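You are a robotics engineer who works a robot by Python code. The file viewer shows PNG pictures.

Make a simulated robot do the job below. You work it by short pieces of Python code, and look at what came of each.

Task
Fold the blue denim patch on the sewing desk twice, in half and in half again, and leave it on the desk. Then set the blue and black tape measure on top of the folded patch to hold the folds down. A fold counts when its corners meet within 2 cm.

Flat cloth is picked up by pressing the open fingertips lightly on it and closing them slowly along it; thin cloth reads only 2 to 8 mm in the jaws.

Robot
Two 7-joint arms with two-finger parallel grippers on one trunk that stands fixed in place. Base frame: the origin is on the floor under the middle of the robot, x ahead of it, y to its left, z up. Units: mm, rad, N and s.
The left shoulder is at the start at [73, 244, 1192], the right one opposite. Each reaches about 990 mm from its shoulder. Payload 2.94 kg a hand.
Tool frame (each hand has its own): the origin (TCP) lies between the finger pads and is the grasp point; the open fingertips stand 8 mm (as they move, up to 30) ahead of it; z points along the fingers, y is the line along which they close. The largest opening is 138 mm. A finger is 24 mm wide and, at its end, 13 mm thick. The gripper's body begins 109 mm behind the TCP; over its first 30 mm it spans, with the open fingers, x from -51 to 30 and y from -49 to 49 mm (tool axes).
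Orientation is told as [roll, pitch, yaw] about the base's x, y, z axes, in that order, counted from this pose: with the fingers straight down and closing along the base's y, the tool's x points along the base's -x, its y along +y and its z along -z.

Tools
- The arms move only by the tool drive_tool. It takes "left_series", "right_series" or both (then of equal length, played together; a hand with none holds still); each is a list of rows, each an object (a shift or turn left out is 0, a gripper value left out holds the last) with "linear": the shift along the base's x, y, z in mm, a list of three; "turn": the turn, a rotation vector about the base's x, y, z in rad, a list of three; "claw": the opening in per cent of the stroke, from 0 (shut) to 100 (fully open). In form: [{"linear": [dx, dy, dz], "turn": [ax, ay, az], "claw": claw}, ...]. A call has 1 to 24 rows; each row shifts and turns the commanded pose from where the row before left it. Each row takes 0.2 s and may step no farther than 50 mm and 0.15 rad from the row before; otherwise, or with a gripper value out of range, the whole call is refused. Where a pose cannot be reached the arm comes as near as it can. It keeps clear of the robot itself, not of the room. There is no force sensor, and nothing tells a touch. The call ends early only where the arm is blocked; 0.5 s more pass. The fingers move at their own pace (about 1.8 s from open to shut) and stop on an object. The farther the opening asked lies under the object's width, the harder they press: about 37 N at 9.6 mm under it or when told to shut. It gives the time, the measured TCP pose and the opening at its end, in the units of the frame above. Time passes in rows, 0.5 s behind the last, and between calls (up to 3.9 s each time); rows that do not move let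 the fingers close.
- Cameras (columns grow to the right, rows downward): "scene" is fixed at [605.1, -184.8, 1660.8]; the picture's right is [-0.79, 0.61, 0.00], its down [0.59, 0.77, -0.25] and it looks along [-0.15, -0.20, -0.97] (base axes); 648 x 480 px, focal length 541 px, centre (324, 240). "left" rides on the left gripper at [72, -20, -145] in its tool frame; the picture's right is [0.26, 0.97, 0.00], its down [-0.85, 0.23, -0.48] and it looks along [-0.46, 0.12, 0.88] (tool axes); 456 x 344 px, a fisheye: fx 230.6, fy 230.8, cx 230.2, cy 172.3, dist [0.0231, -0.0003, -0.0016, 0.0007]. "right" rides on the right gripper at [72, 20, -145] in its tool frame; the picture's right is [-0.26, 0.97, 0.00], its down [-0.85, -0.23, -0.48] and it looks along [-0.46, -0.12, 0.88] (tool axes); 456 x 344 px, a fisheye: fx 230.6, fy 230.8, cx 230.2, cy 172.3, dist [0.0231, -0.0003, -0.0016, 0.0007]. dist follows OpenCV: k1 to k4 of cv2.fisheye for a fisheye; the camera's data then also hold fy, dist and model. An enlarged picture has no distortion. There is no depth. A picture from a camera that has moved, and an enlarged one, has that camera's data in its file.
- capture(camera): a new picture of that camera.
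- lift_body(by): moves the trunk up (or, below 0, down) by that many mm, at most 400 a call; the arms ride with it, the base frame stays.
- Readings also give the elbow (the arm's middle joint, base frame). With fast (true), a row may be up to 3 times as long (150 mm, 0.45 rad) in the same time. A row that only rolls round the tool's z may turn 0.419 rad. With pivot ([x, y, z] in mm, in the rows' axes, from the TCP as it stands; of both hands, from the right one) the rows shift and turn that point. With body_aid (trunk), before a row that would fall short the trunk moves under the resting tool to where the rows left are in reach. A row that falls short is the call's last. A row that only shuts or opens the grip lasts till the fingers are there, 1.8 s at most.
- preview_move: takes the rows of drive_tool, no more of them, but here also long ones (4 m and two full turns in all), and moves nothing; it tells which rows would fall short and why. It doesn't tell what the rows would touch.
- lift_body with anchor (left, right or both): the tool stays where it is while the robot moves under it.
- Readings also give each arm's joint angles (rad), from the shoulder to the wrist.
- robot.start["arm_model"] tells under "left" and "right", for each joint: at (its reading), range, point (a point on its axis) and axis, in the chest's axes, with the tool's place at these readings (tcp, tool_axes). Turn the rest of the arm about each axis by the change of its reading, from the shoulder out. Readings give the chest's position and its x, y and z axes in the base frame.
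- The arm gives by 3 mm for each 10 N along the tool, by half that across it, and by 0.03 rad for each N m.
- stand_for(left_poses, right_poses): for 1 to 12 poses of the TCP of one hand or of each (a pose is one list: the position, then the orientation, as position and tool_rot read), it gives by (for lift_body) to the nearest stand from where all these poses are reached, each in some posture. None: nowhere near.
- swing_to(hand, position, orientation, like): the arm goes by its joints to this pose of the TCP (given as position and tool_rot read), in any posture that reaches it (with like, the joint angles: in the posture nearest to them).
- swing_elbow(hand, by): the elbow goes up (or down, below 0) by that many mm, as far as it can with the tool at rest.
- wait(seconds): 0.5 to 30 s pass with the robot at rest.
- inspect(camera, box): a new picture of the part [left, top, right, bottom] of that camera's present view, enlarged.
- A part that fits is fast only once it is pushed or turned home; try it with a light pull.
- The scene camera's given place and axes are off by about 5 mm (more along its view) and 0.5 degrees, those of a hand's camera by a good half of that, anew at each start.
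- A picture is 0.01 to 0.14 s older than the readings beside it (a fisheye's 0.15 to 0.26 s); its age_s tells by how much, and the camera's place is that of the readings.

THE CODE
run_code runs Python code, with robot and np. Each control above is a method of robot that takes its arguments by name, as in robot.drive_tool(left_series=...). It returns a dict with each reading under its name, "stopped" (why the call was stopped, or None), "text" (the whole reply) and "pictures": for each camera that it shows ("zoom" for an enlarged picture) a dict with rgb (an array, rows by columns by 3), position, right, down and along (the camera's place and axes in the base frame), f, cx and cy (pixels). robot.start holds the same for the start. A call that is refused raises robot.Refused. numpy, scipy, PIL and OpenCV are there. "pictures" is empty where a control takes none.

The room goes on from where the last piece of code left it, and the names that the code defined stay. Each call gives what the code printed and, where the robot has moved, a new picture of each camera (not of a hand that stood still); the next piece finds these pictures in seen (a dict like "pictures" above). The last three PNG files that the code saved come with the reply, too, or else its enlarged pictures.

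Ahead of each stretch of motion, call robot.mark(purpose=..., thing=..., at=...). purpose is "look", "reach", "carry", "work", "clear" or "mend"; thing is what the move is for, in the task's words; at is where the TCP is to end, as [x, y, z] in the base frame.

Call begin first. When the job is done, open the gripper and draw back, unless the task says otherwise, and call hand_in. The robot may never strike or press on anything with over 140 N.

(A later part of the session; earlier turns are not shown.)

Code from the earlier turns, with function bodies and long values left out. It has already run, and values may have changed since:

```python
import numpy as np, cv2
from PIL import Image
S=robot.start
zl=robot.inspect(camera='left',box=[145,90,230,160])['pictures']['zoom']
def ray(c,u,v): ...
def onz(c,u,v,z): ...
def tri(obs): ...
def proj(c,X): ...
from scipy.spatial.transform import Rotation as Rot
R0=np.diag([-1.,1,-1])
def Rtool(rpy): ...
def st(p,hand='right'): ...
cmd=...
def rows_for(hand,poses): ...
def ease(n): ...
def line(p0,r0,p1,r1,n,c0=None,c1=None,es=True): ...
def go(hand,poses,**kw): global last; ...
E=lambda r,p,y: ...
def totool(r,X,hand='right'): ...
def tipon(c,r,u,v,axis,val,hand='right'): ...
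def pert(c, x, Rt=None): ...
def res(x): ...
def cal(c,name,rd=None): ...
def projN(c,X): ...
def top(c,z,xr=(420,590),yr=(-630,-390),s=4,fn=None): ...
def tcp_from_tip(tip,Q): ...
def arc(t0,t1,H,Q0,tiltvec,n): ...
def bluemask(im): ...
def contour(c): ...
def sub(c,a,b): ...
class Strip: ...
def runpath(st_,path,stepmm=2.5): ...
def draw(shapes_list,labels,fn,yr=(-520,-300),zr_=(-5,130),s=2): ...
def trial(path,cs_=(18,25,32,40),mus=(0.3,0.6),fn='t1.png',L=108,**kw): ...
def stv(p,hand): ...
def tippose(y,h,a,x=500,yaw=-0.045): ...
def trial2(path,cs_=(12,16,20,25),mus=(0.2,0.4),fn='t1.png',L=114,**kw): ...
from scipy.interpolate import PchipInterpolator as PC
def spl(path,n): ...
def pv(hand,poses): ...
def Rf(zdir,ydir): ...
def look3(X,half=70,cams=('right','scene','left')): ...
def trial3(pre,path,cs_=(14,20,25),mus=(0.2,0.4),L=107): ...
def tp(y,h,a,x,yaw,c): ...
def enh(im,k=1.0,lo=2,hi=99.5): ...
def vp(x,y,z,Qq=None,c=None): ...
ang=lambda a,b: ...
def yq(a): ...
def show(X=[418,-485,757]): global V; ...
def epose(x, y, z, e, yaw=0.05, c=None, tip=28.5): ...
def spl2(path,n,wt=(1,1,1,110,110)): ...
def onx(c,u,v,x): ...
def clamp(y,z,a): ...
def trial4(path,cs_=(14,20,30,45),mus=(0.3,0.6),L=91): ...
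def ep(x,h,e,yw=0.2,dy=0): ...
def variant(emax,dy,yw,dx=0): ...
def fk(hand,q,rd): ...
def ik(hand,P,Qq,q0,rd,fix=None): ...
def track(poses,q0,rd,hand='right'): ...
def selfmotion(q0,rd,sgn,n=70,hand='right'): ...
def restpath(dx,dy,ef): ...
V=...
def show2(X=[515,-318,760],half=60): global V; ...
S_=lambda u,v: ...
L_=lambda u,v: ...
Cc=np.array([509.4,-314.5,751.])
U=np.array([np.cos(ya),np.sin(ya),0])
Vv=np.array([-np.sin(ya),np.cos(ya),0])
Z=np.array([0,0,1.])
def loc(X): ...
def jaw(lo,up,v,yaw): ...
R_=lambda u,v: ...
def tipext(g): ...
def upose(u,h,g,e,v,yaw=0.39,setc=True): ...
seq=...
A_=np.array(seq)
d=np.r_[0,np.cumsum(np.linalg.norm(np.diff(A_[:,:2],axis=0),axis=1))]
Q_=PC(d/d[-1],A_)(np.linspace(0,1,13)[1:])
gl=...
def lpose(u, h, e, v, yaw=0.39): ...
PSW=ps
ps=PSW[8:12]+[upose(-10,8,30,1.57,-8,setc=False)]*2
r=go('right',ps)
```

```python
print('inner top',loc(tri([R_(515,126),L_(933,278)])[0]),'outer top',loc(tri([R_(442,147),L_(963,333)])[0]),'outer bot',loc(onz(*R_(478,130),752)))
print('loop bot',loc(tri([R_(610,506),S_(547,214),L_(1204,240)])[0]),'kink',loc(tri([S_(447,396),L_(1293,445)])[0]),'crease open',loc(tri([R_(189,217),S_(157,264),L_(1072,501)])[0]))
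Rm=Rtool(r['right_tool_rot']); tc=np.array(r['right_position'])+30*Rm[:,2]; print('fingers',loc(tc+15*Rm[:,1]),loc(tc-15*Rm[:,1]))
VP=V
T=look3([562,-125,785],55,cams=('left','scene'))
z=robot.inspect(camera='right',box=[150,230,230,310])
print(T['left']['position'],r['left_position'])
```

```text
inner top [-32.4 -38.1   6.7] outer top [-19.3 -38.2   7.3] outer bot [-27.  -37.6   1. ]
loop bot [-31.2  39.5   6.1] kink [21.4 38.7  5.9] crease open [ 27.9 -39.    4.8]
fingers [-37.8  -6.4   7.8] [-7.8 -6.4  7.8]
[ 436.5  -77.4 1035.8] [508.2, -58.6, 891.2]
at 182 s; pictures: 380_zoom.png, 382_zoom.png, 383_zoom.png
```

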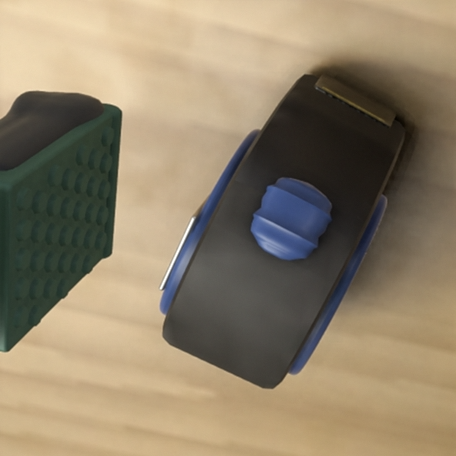

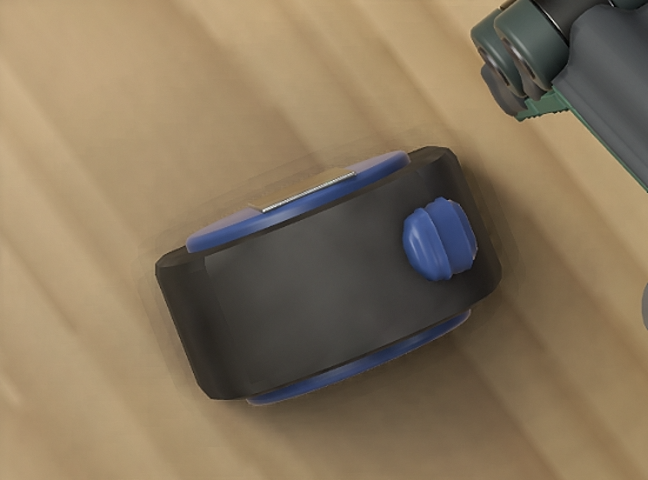

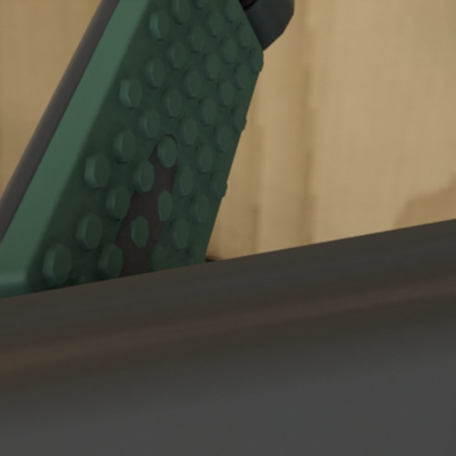

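```python
TL=lambda u,v:(T['left'],u,v);TS=lambda u,v:(T['scene'],u,v);Z0=lambda u,v:(cal(zl,'left'),u,v)
print('clip a',tri([TL(162,290),TS(263,211),Z0(137,281)]),'clip b',tri([TL(196,217),TS(355,174),Z0(166,220)]))
print('button',tri([TL(291,218),TS(440,239),Z0(242,218)]))
print('hook',tri([TL(317,86),Z0(255,124)]),tri([TL(392,124),Z0(317,157)]))
print('front corners',onz(*TL(308,73),752),onz(*TL(405,125),752))
Image.fromarray(np.hstack([top(T['scene'],785,xr=(500,620),yr=(-180,-70),s=5),top(T['left'],800,xr=(500,620),yr=(-180,-70),s=5)])).save('t1.png')
c0=cal(S['pictures']['right'],'right'); im=cv2.resize(S['pictures']['right']['rgb'][150:215,395:456],None,fx=10,fy=10,interpolation=cv2.INTER_CUBIC)
for zz in (750,770,790,810):
    for xx,yy in ((525,-130),(560,-141),(595,-152)):
        u,v=proj(c0,[xx,yy,zz]); cv2.circle(im,(int((u-395+.5)*10),int((v-150+.5)*10)),3,(255,0,0),-1); cv2.putText(im,str(zz),(int((u-395+.5)*10)+4,int((v-150+.5)*10)),0,0.35,(255,0,0))
Image.fromarray(im).save('t2.png')
```

```text
clip a (array([ 569.1, -140.2,  806.9]), [0.5, 0.1, 0.6]) clip b (array([ 548.5, -134.4,  806.2]), [0.3, 0.2, 0.6])
button (array([ 542.3, -112.8,  806.7]), [0.6, 0.4, 1.0])
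hook (array([ 524.9, -119. ,  761.2]), [0.5, 0.5]) (array([529.4, -97.8, 762.8]), [0.3, 0.3])
front corners [ 525.2 -122.8  752. ] [532.5 -94.7 752. ]
at 182 s; pictures: t1.png, t2.png
```

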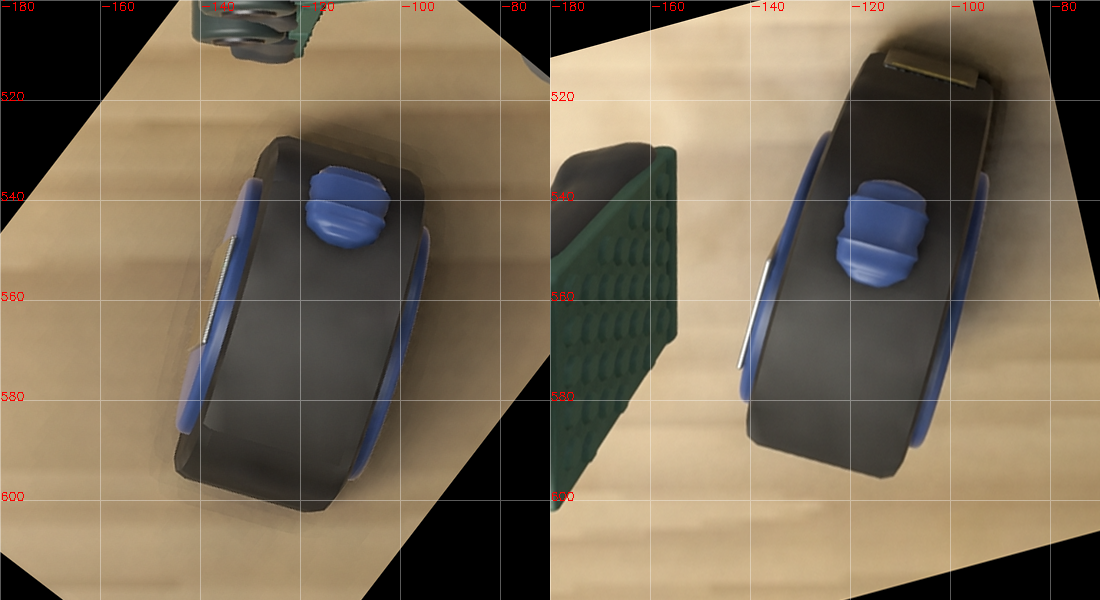

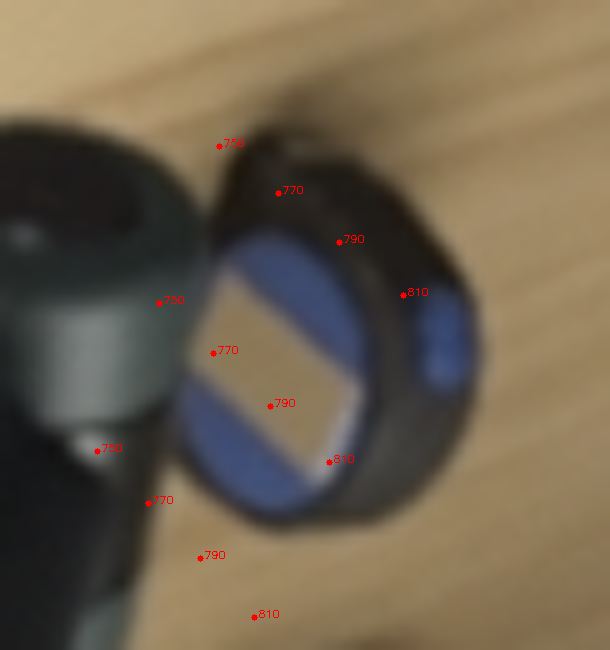

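```python
cmd['left']=[np.array(r['left_position'],float),E(*r['left_tool_rot'])]
seqR=[upose(-11.5,8,30,1.65,-8,setc=False),upose(-13,8.5,28,1.73,-8,setc=False),upose(-14,9,22,1.8,-8),upose(-14,9,14,1.8,-8),upose(-14,9,7,1.78,-8),upose(-14,8.5,0,1.71,-8),upose(-14,8,0,1.62,-8,setc=False)]
es=1.57-(1.57-0.62)*ease(9)
seqR+=[lpose(-27.5+1.5*(1.57-e),7.5-0.7*(1.57-e),e,-8) for e in es]
seqR+=[seqR[-1]]
QL=E(0,0,-0.27)
pathL=[(*cmd['left'][0],0),(545,-100,884,-0.18),(563,-119,862,-0.265),(564,-120.3,848,-0.27)]
seqL=[(p[:3],E(0,0,p[3]),52) for p in spl2(pathL,len(seqR)-1,wt=(1,1,1))]; seqL+=[seqL[-1]]
def pv2(sl,sr): return robot.preview_move(left_series=rows_for('left',sl),right_series=rows_for('right',sr))['text']
print(pv2(seqL,seqR),max(np.linalg.norm(q['turn']) for q in rows_for('right',seqR)))
```

```text
every row is in reach 0.1316186556927298
at 182 s; pictures: scene
```

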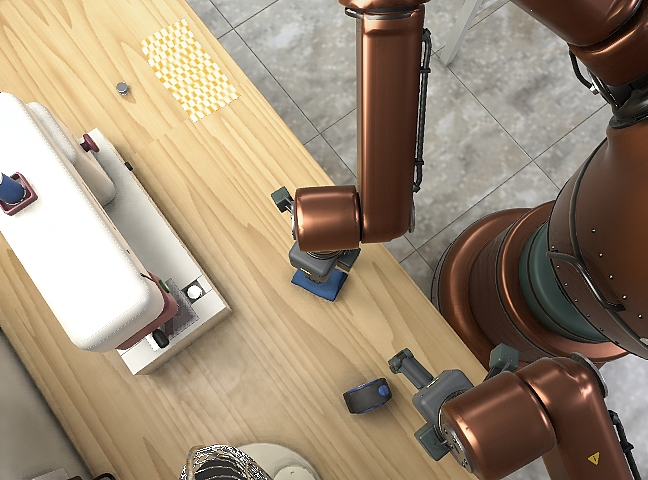

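```python
robot.mark(purpose='work',thing='blue denim patch',at=[float(a) for a in seqR[6][0]])
r=go('right',seqR[:7]+[seqR[6]]); print(r['right_joint angles'])
show2()
```

```text
stopped None cmd [ 500.7 -326.7  786.6] meas [501.2, -325.6, 785.7] [0.047, -0.002, 1.961] gap 0.2 t 183.9
[-0.894, 2.447, 0.798, 2.161, 1.833, -0.932, -0.977]
at 184 s; pictures: scene, right, t1.png, t2.png, t3.png
```

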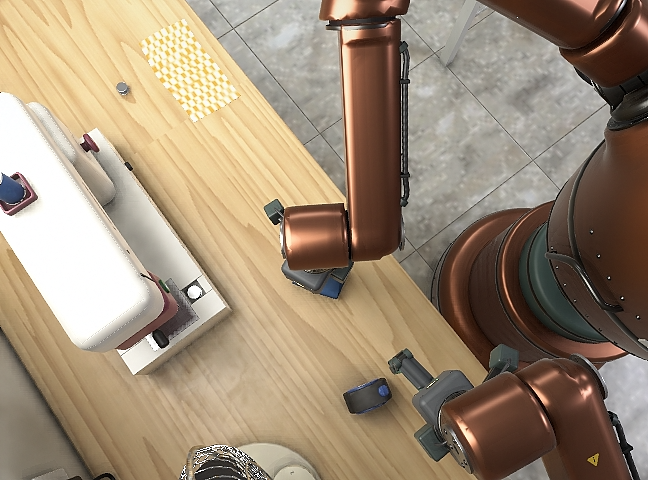

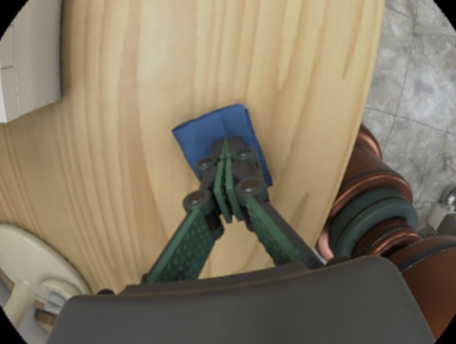

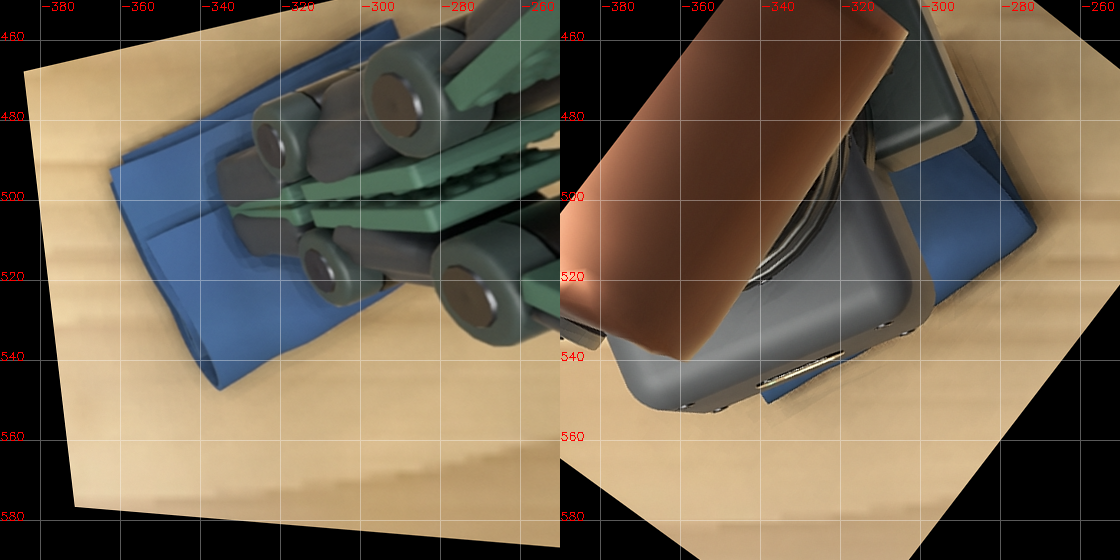

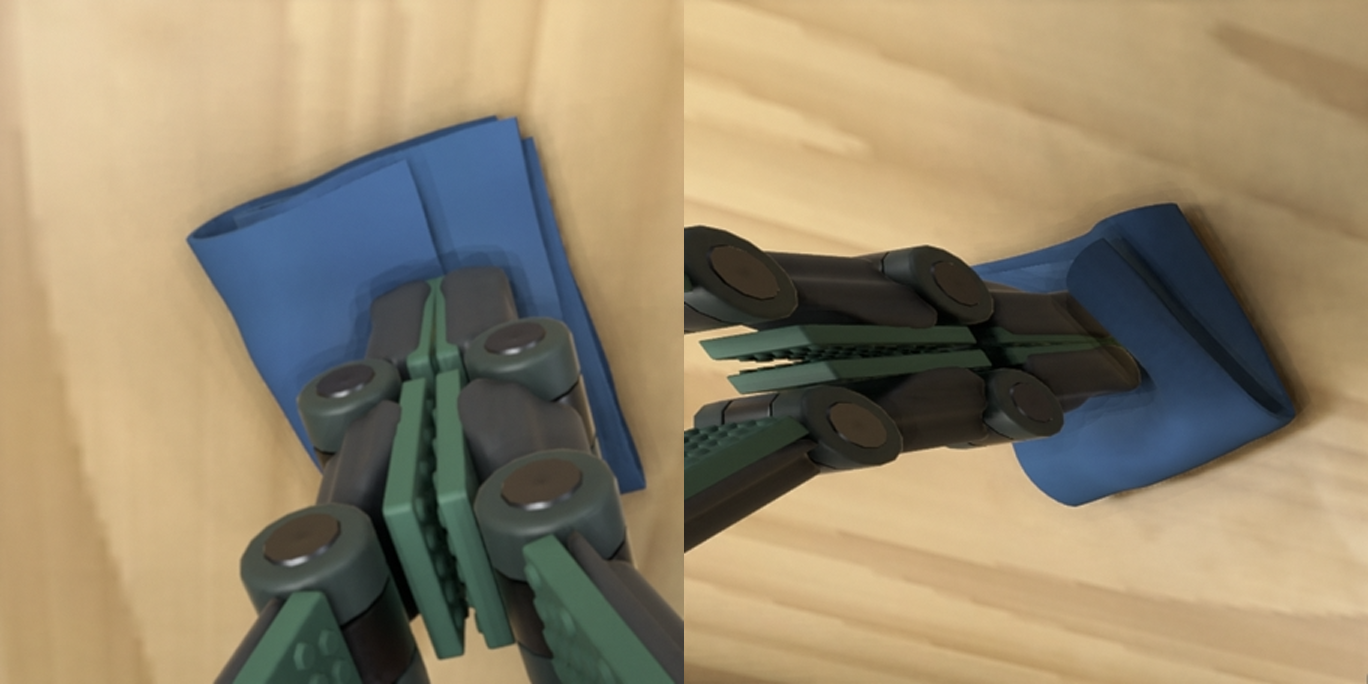

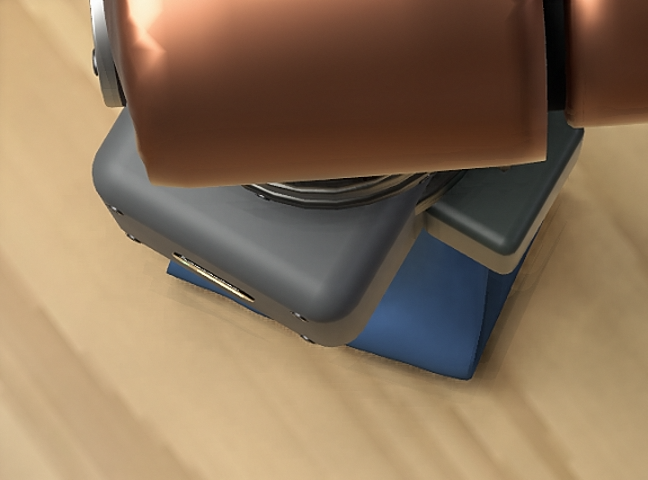

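```python
print('outer top',loc(onz(*R_(407,159),760)),'inner top',loc(onz(*R_(517,117),757)),'inner bot',loc(onz(*R_(533,138),753)),'outer bot',loc(onz(*R_(496,115),752)))
def kpose(K,g,yaw,lean,pitch=0,setc=True):
    Qk=Rot.from_rotvec([0,0,yaw])*Rot.from_rotvec([0,pitch,0])*Rot.from_rotvec([lean,0,0])*E(0,0,np.pi/2)
    return (Cc+U*K[0]+Vv*K[1]+Z*K[2]-Qk.as_matrix()@R0@np.array([12,-g/2,tipext(g)]),Qk,(g/1.38 if setc else None))
K0=loc(cmd['right'][0]+cmd['right'][1].as_matrix()@R0@np.array([12,0,tipext(0)])); print(K0,kpose(K0,0,0.39,0,0.05)[0],cmd['right'][0])
seqR=[];gs=[0,0,0,0,5,10,15,15,15,15,15,15]
for i,s in enumerate(ease(12)):
    roll=max(0,(s-0.35)/0.65)
    seqR.append(kpose(K0+np.array([-12.5*roll,-1*roll,1.0*min(1,3*s)]),gs[i],0.39-0.36*s,0.85*min(1,s*1.15),0.05,setc=i in(4,5,6)))
seqR+=[seqR[-1]]
seqL=[(p[:3],E(0,0,p[3]),52) for p in spl2(pathL,len(seqR)-1,wt=(1,1,1))]; seqL+=[seqL[-1]]
print(pv2(seqL,seqR),max(np.linalg.norm(q['turn']) for q in rows_for('right',seqR)))
rd1={'chest position':r['chest position'],'chest axes':r['chest axes']}
o=track(seqR,r['right_joint angles'],rd1); np.set_printoptions(precision=2); print(o[-1]); np.set_printoptions(precision=1); print(fk('right',o[-1][0],rd1)[2][3:])
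```

```text
outer top [-14.8 -37.4   9. ] inner top [-34.4 -38.4   6. ] inner bot [-36.4 -33.3   2. ] outer bot [-31.2 -38.6   1. ]
[-14. -20.   8.] [ 500.8 -326.7  786.6] [ 500.7 -326.7  786.6]
right hand would fall short: row 10 (row 10: joint 1, 5 at its end (1 is at the shoulder); short by 3.0 mm and 0.07 rad; another posture of the arm reaches the last pose; with body_aid the robot looks for a place from which the rows are in reach) 0.10963556947337531
(array([-1.15,  2.19,  0.87,  1.73,  2.86, -0.99, -1.8 ]), np.float64(0.05270802172883471))
[array([ 220.3, -565.2, 1204.1]), array([ 322.4, -560.9, 1151.4]), array([ 491.3, -540.2,  976.4]), array([ 488.8, -500.9,  938.1])]
at 184 s; pictures: scene
```

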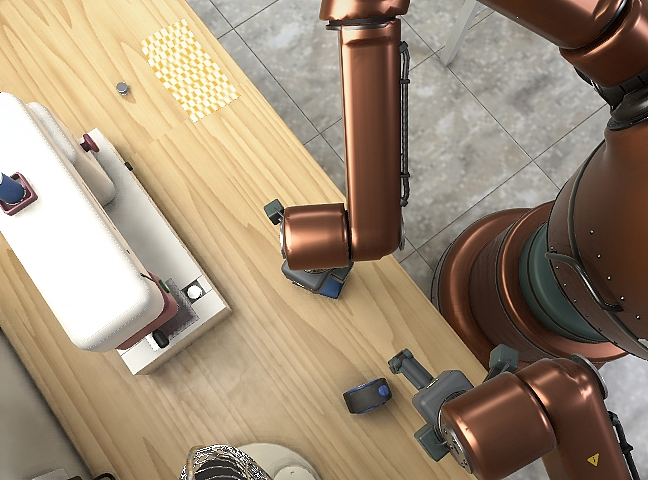

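```python
def mkR(lean,yf):
    out=[]
    for i,s in enumerate(ease(12)):
        roll=max(0,(s-0.35)/0.65)
        out.append(kpose(K0+np.array([-12.5*roll,-1*roll,1.0*min(1,3*s)]),gs[i],0.39+(yf-0.39)*s,lean*min(1,s*1.15),0.05,setc=i in(4,5,6)))
    return out+[out[-1]]
np.set_printoptions(precision=2)
for lean,yf in ((0.72,0.03),(0.72,0.2),(0.8,0.2),(0.8,0.39)):
    sr=mkR(lean,yf); o=track(sr,r['right_joint angles'],rd1); print(lean,yf,pv2(seqL,sr)[:110],o[-1])
np.set_printoptions(precision=1)
```

```text
0.72 0.03 every row is in reach (array([-1.08,  2.24,  0.8 ,  1.75,  2.81, -0.95, -1.74]), np.float64(0.00012697482790970086))
0.72 0.2 every row is in reach (array([-1.12,  2.32,  0.82,  1.65,  2.84, -1.07, -1.88]), np.float64(0.00013037244760782693))
0.8 0.2 right hand would fall short: row 10 (row 10: joint 1, 5 at its end (1 is at the shoulder); short by 3.0 mm and (array([-1.15,  2.3 ,  0.85,  1.63,  2.86, -1.1 , -1.91]), np.float64(0.03330608220289992))
0.8 0.39 right hand would fall short: row 10 (row 10: joint 1, 5 at its end (1 is at the shoulder); short by 3.0 mm and (array([-1.15,  2.4 ,  0.84,  1.54,  2.86, -1.23, -2.04]), np.float64(0.04081669163584269))
at 184 s; pictures: scene
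```

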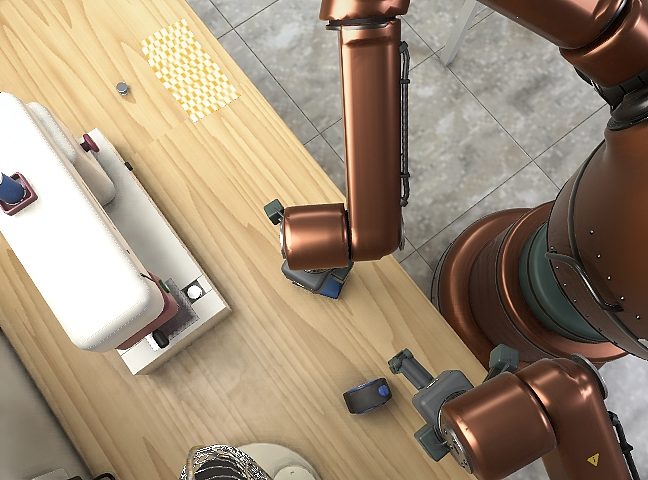

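```python
def go2(sl,sr):
    r=robot.drive_tool(left_series=rows_for('left',sl),right_series=rows_for('right',sr))
    for h,p in(('left',sl),('right',sr)):
        cmd[h]=[np.array(p[-1][0],float),p[-1][1]]; print(h,'cmd',cmd[h][0],'meas',r[h+'_position'],r[h+'_tool_rot'],'gap',r[h+'_finger_gap'],r[h+'_joint angles'])
    print('stopped',r['stopped'],r['time_s']); return r
seqR=mkR(0.72,0.08)
t_=pv2(seqL,seqR);print(t_)
if t_.startswith('every'):
    robot.mark(purpose='reach',thing='blue and black tape measure',at=[564,-120.3,848])
    r=go2(seqL,seqR)
    show2()
```

```text
every row is in reach
left cmd [ 564.  -120.3  848. ] meas [563.1, -120.3, 847.9] [0.004, 0.002, -0.267] gap 72.0 [1.642, 0.368, -1.164, 1.663, 1.504, -1.682, 1.344]
right cmd [ 487.7 -354.8  790.3] meas [487.7, -354.3, 790.2] [0.069, -0.723, 1.605] gap 15.1 [-1.169, 2.246, 0.899, 1.724, 2.777, -0.986, -1.749]
stopped None 187.2
at 187 s; pictures: scene, right, left, t1.png, t2.png, t3.png
```

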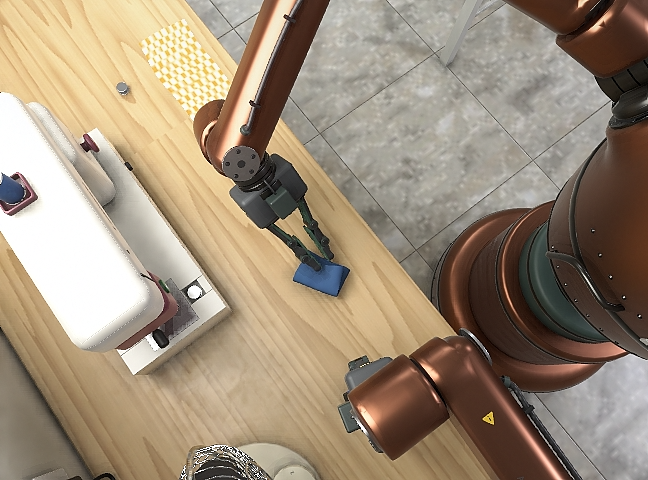

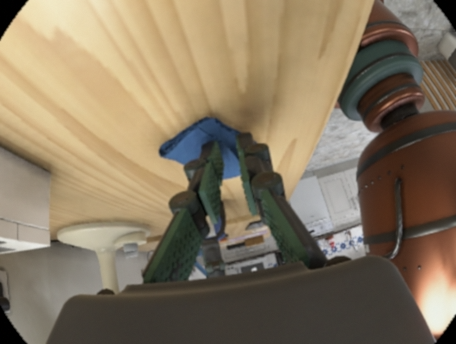

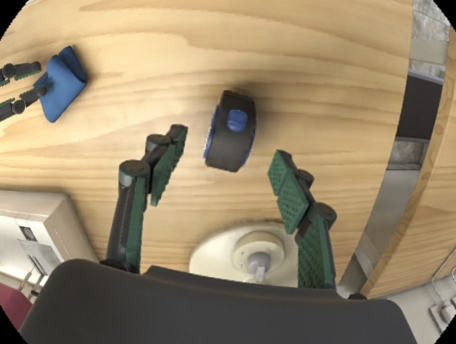

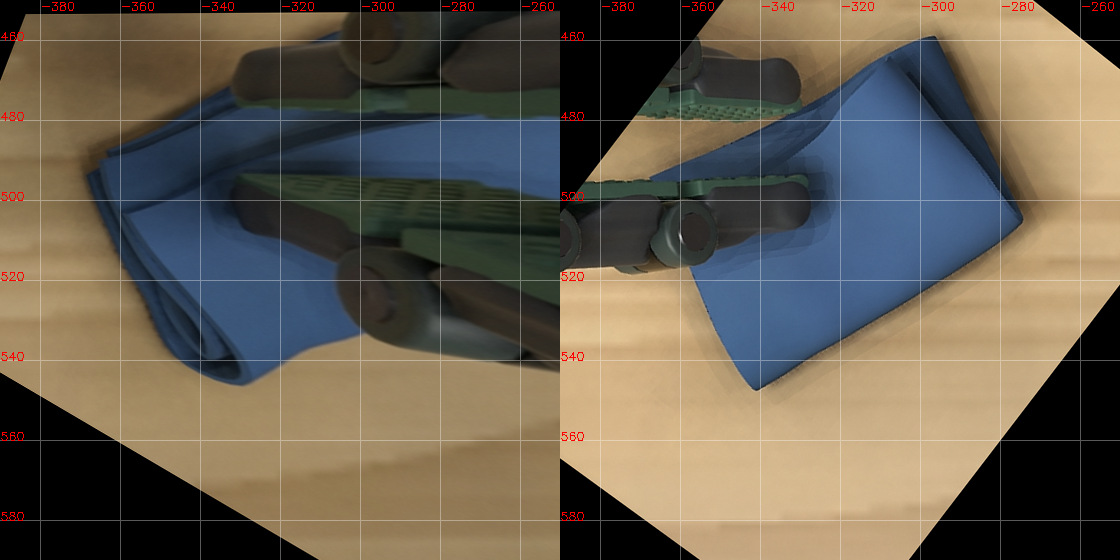

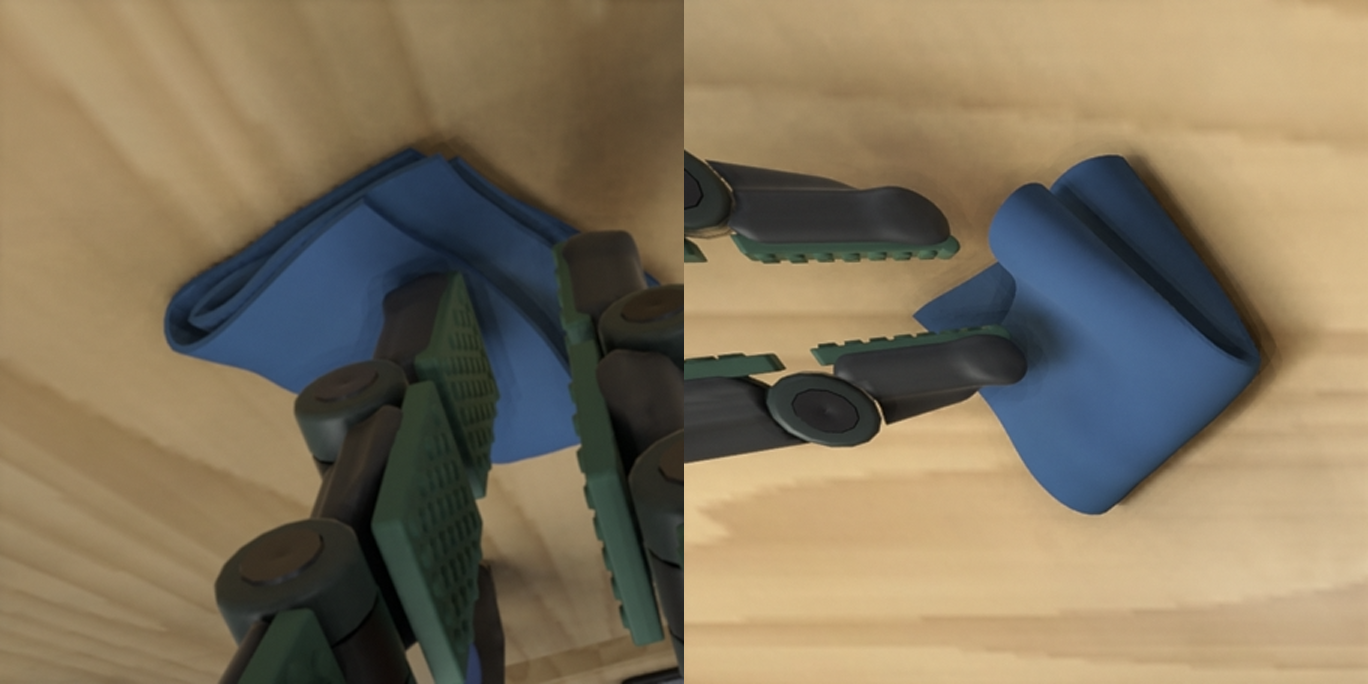

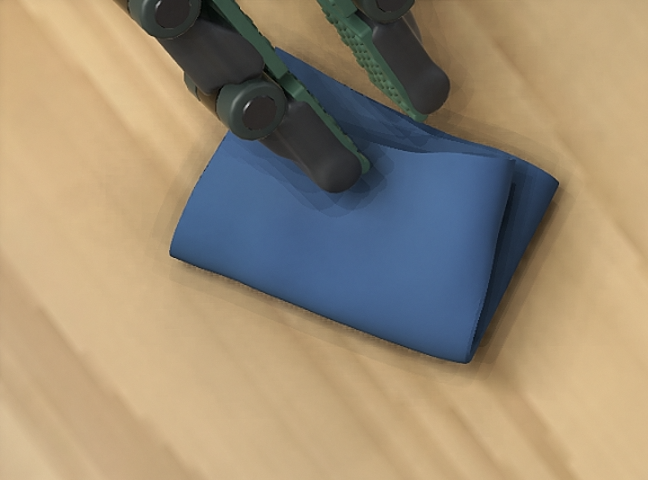

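```python
pts={'inner top':tri([R_(442,157),S_(277,48),L_(912,317)]),'crease open':tri([R_(168,340),S_(170,255),L_(1095,513)]),'kink':tri([S_(469,363),L_(1260,362)]),'loop bot':tri([S_(560,181),L_(1122,156)]),'loop top':tri([S_(512,158),L_(1035,183)])}
for k_,v_ in pts.items(): print(k_,v_)
print('outer top',onz(*R_(364,197),759),onz(*R_(364,197),762),'outer bot',onz(*R_(413,149),751.5),'inner bot',onz(*R_(458,156),753))
T=look3([564,-120,795],45,cams=('left',))
Image.fromarray(np.hstack([top(T['left'],806,xr=(510,620),yr=(-175,-65),s=5),top(T['left'],785,xr=(510,620),yr=(-175,-65),s=5)])).save('t1.png')
```

```text
inner top (array([ 492.6, -366.6,  756.4]), [2.9, 1.7, 1.2])
crease open (array([ 545.6, -339.6,  758.3]), [2.3, 2.2, 0.1])
kink (array([ 504.9, -273.6,  761.4]), [0.6, 0.6])
loop bot (array([ 458.1, -296.6,  754. ]), [0.1, 0.1])
loop top (array([ 466.2, -306.3,  771.3]), [0.6, 0.6])
outer top [ 502.1 -365.3  759. ] [ 501.4 -369.7  762. ] outer bot [ 493.8 -363.   751.5] inner bot [ 487.6 -360.5  753. ]
at 187 s; pictures: t1.png
```

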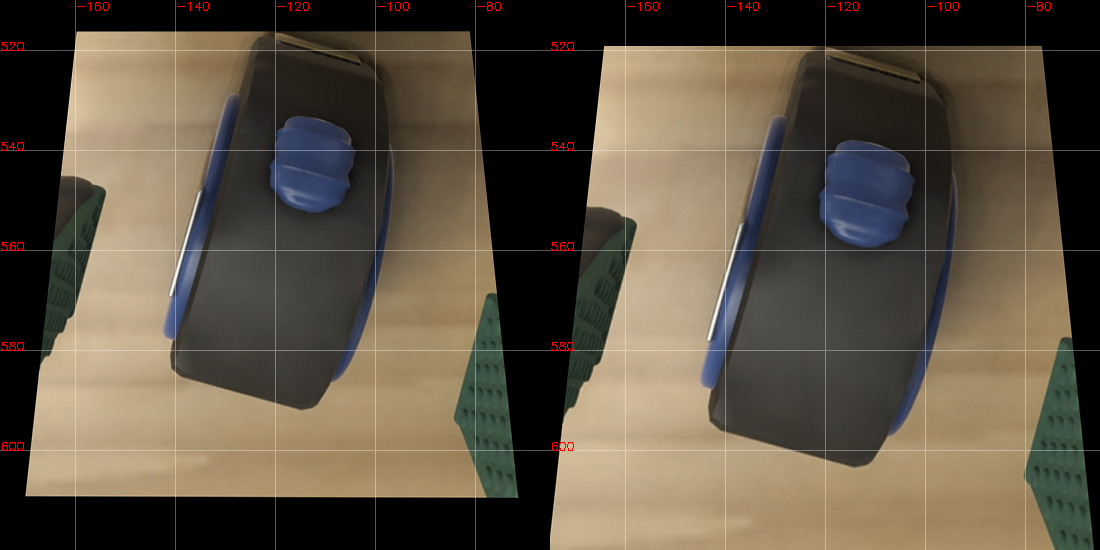

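```python
QL=E(0,0,-0.275)
robot.mark(purpose='reach',thing='blue and black tape measure',at=[565,-120.3,813])
ps=line(*cmd['left'],[565,-120.3,813],QL,5)
ps[2]=ps[2][:2]+(44,)
ps+=[(ps[-1][0],QL,20)]
r=go('left',ps); print(r['left_joint angles'],r['right_position'])
T=look3([564,-120,790],50,cams=('left',))
```

```text
stopped None cmd [ 565.  -120.3  813. ] meas [563.2, -121.0, 814.7] [0.002, -0.006, -0.277] gap 31.8 t 189.5
[1.597, 0.358, -1.203, 1.665, 1.449, -1.642, 1.332] [487.6, -354.2, 790.2]
at 190 s; pictures: scene, left, 414_zoom.png
```

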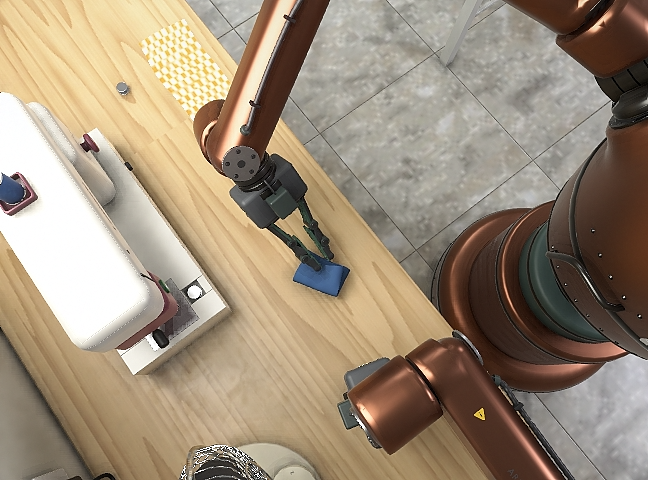

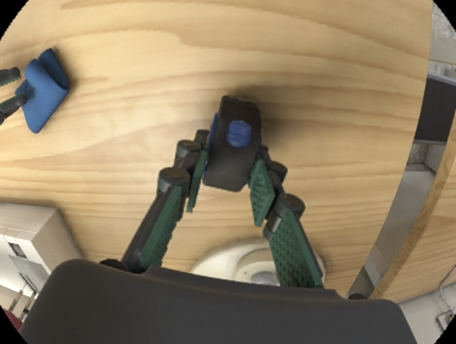

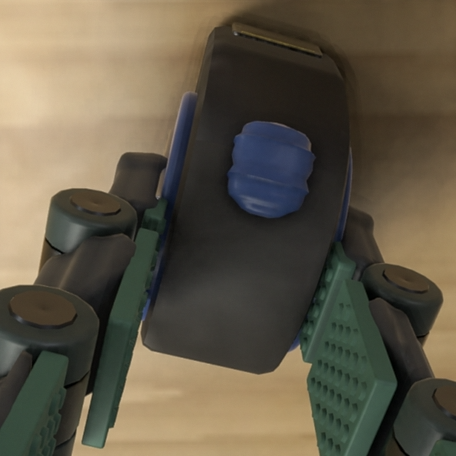

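```python
Cc=np.array([500,-318.7,751.]); ya=0.49; U=np.array([np.cos(ya),np.sin(ya),0]); Vv=np.array([-np.sin(ya),np.cos(ya),0])
def tpos(u,v,h): return Cc+U*u+Vv*v+Z*(h+64.0)
yT=ya-np.pi/2
pathL=[(565,-120.3,813,-0.275),(563,-127,845,-0.3),(552,-190,862,-0.6),(*tpos(38,28,44),yT+0.06),(*tpos(30,3,35),yT),(*tpos(29,0,31),yT)]
ps=[(p[:3],E(0,0,p[3]),None) for p in spl2(pathL,15,wt=(1,1,1.5))]; ps+=[ps[-1]]
t_=pv('left',ps);print(t_)
print(pv('left',ps+[(tpos(3,0,5),E(0,0,yT),None)]))
if t_.startswith('every'):
    robot.mark(purpose='carry',thing='blue and black tape measure',at=[float(a) for a in ps[-1][0]])
    r=go('left',ps); print(r['left_joint angles'],r['right_position'])
    show2([508,-318,772],62)
```

```text
every row is in reach
every row is in reach
stopped None cmd [ 525.6 -305.1  846. ] meas [522.6, -307.0, 846.4] [0.0, -0.001, -1.08] gap 31.8 t 193.1
[1.834, -0.126, -1.18, 1.075, 1.494, -1.623, 0.476] [487.7, -354.5, 790.0]
at 193 s; pictures: scene, left, t1.png, t2.png, t3.png
```

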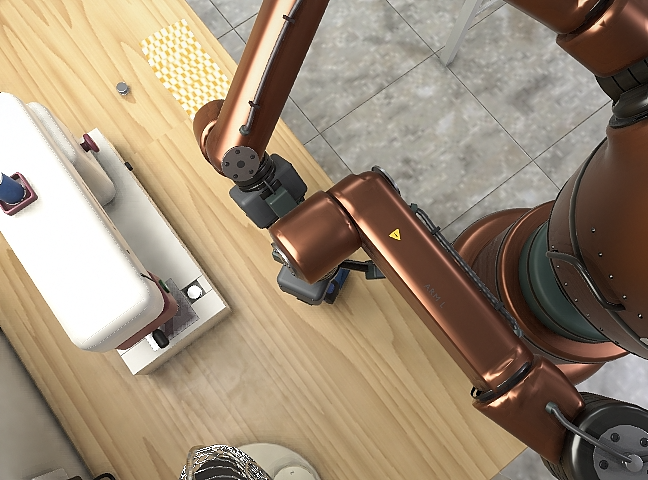

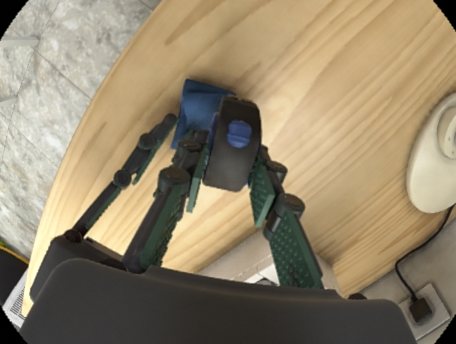

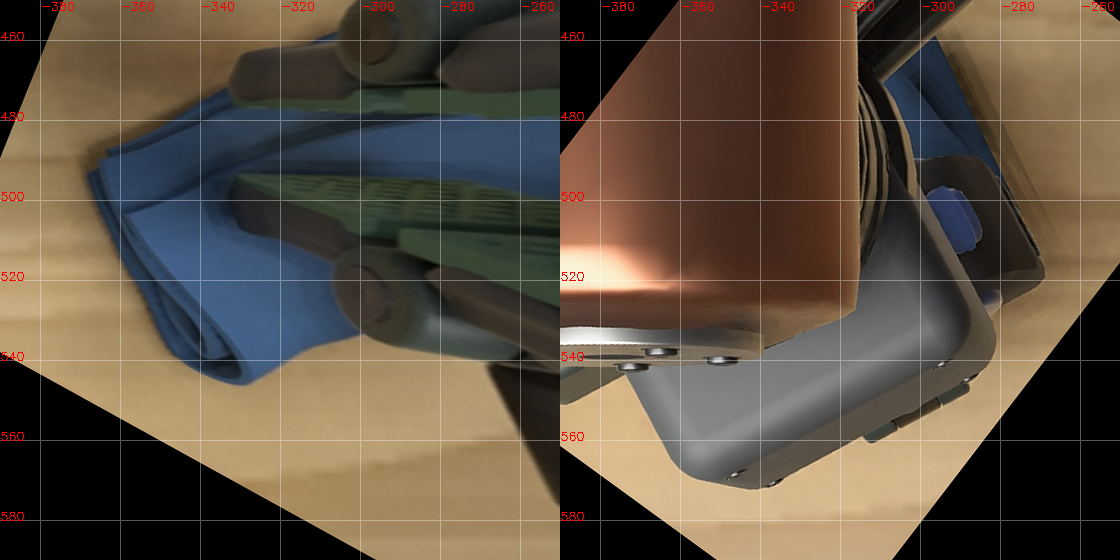

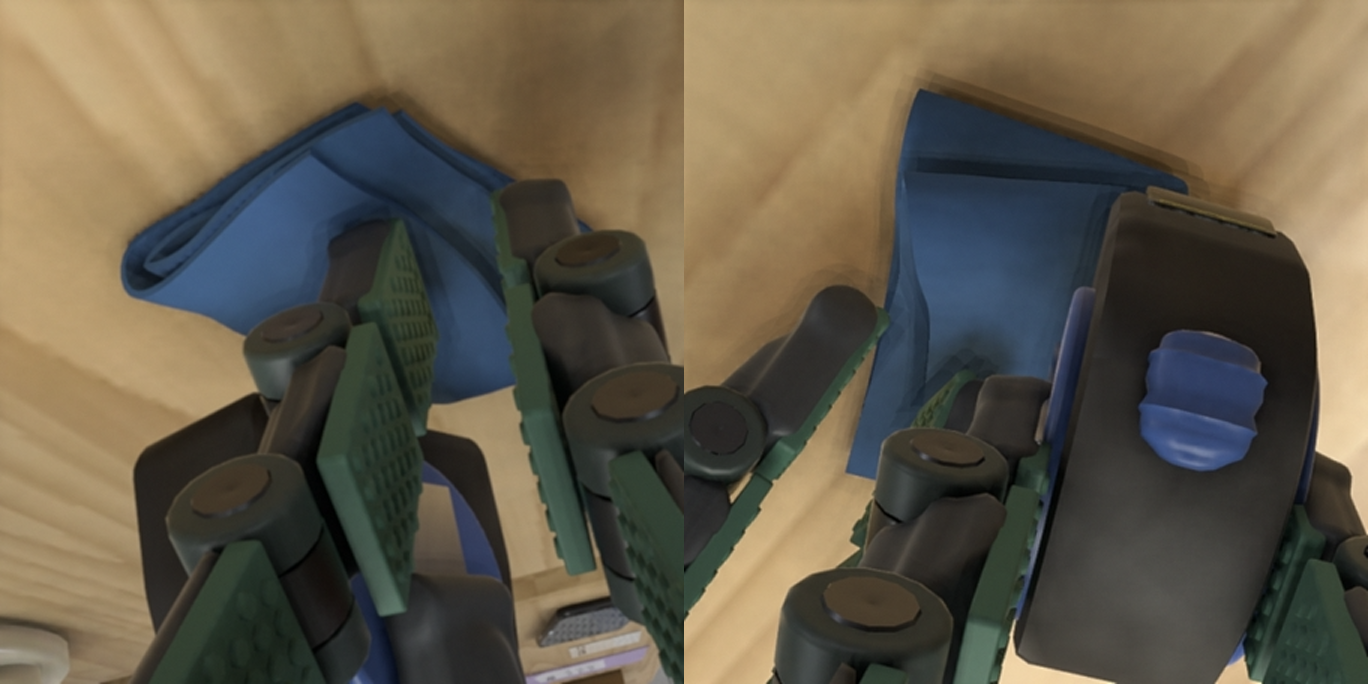

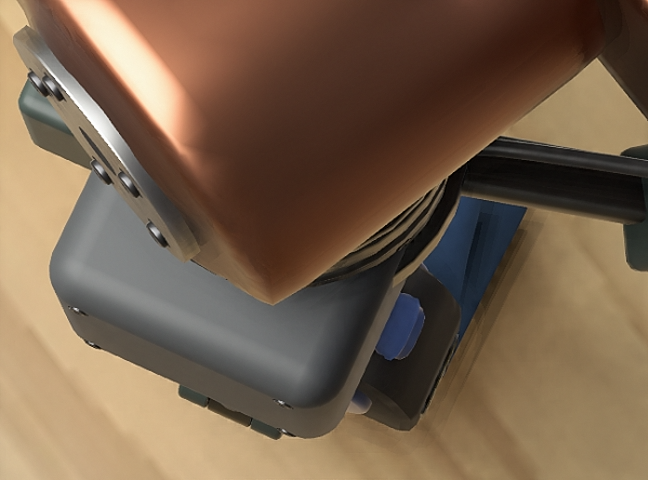

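```python
PR,QR=cmd['right']; zR=(QR.as_matrix()@R0)[:,2]
offs=[(-1.5,-0.5,2),(-4,-2,7),(-8,-7,15),(-12,-16,25),(-15,-27,34),(-17,-35,40),(-17,-35,40)]
sr=[(PR+np.array(o_),QR,None) for o_ in offs]
sl=[(tpos(u,0,h),E(0,0,yT),None) for u,h in((28.5,30),(27,29),(24.5,28),(22,27),(20.5,26.5),(20,26),(20,26))]
t_=pv2(sl,sr);print(t_)
if t_.startswith('every'):
    robot.mark(purpose='carry',thing='blue and black tape measure',at=[float(a) for a in sl[-1][0]])
    r=go2(sl,sr)
    show2([505,-322,768],58)
```

```text
every row is in reach
left cmd [ 517.6 -309.3  841. ] meas [516.6, -309.9, 841.2] [0.0, 0.0, -1.08] gap 31.8 [1.836, -0.131, -1.192, 1.087, 1.499, -1.614, 0.496]
right cmd [ 470.7 -389.8  830.3] meas [468.9, -389.0, 830.9] [0.068, -0.721, 1.607] gap 15.1 [-0.977, 2.128, 0.782, 1.756, 2.737, -1.101, -1.716]
stopped None 195.7
at 196 s; pictures: scene, right, left, t1.png, t2.png, t3.png
```

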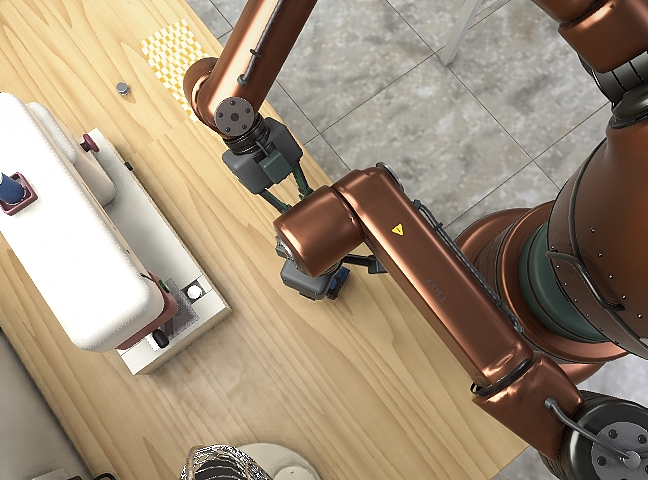

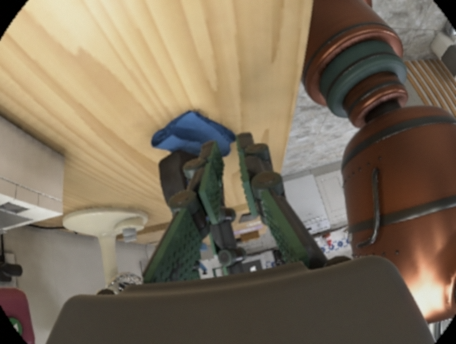

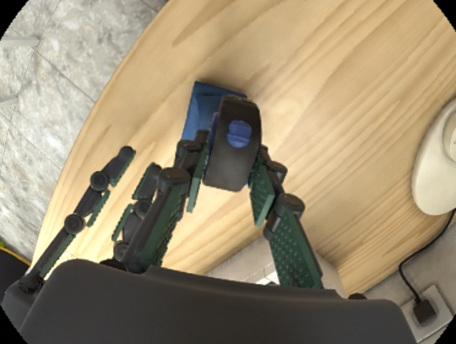

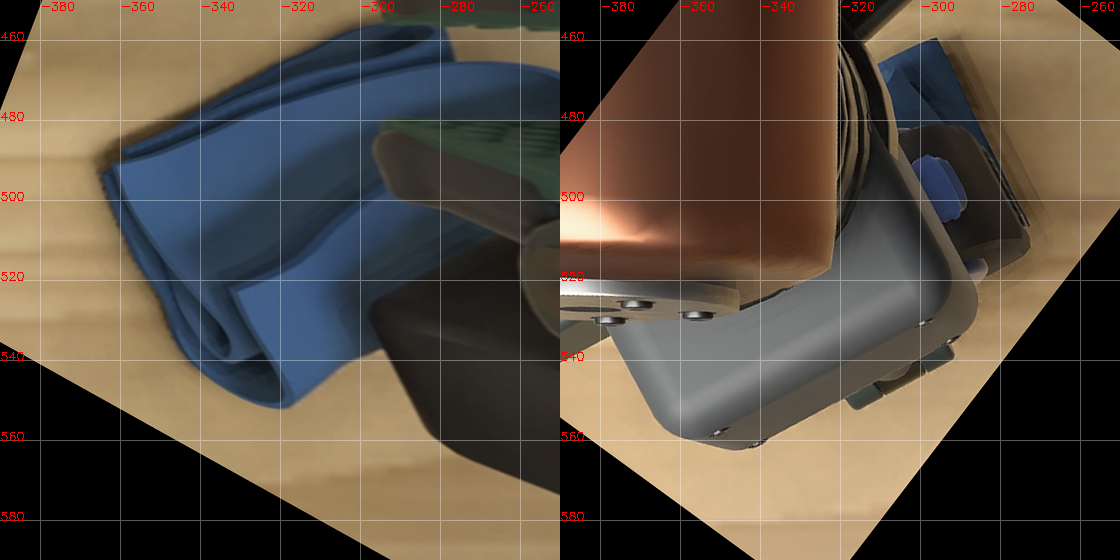

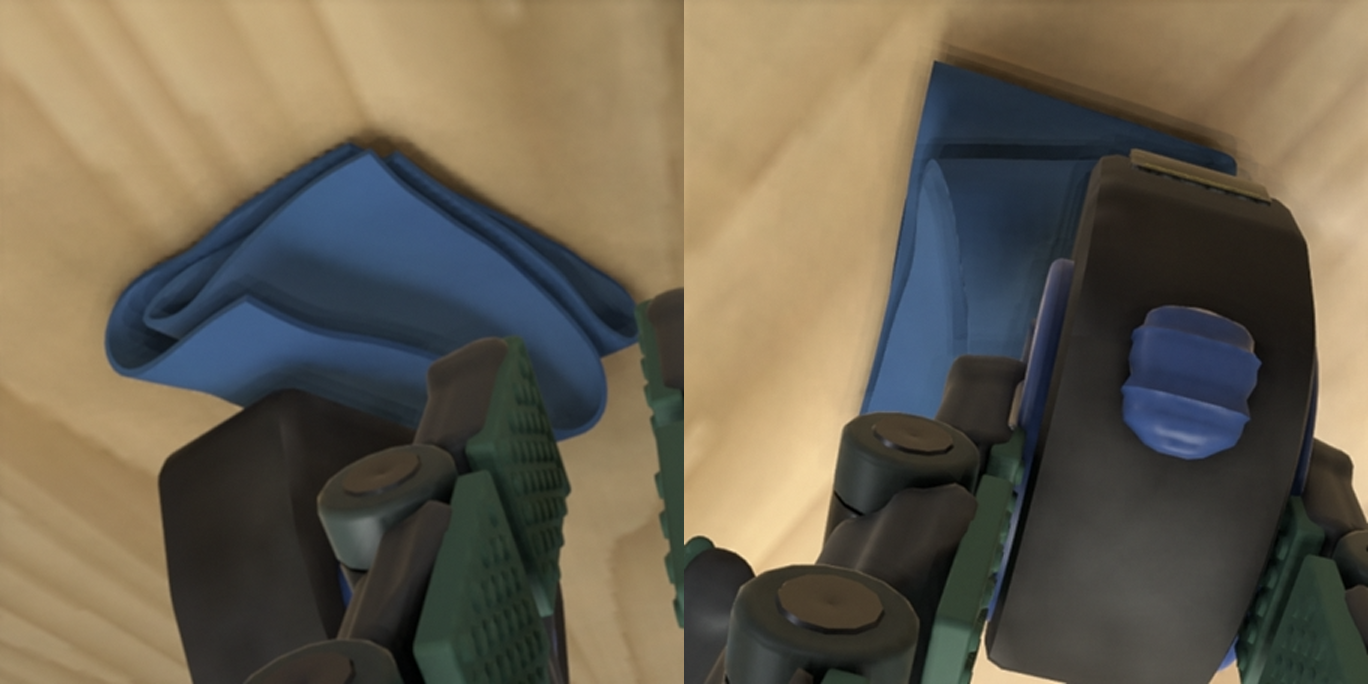

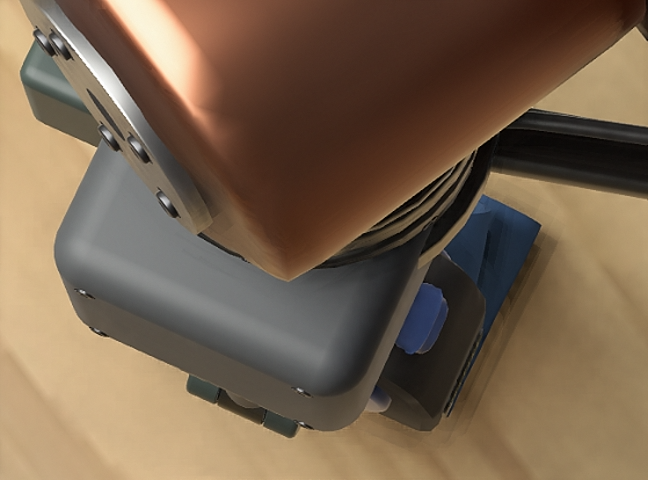

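```python
ps=[(tpos(u,v,h),E(0,0,yT),None) for u,v,h in((17.5,0,25),(14,0,23),(10.5,-0.5,20),(7.5,-1,16.5),(5,-1,13),(3.5,-1,10.5),(3.5,-1,10.5))]
robot.mark(purpose='carry',thing='blue and black tape measure',at=[float(a) for a in tpos(3,-1,4)])
r=go('left',ps); print(loc(r['left_position']))
show2([500,-325,762],58)
```

```text
stopped None cmd [ 503.6 -317.9  825.5] meas [502.4, -318.2, 825.0] [0.0, 0.0, -1.08] gap 31.8 t 197.4
[ 2.4 -0.7 74. ]
at 197 s; pictures: scene, left, t1.png, t2.png, t3.png
```

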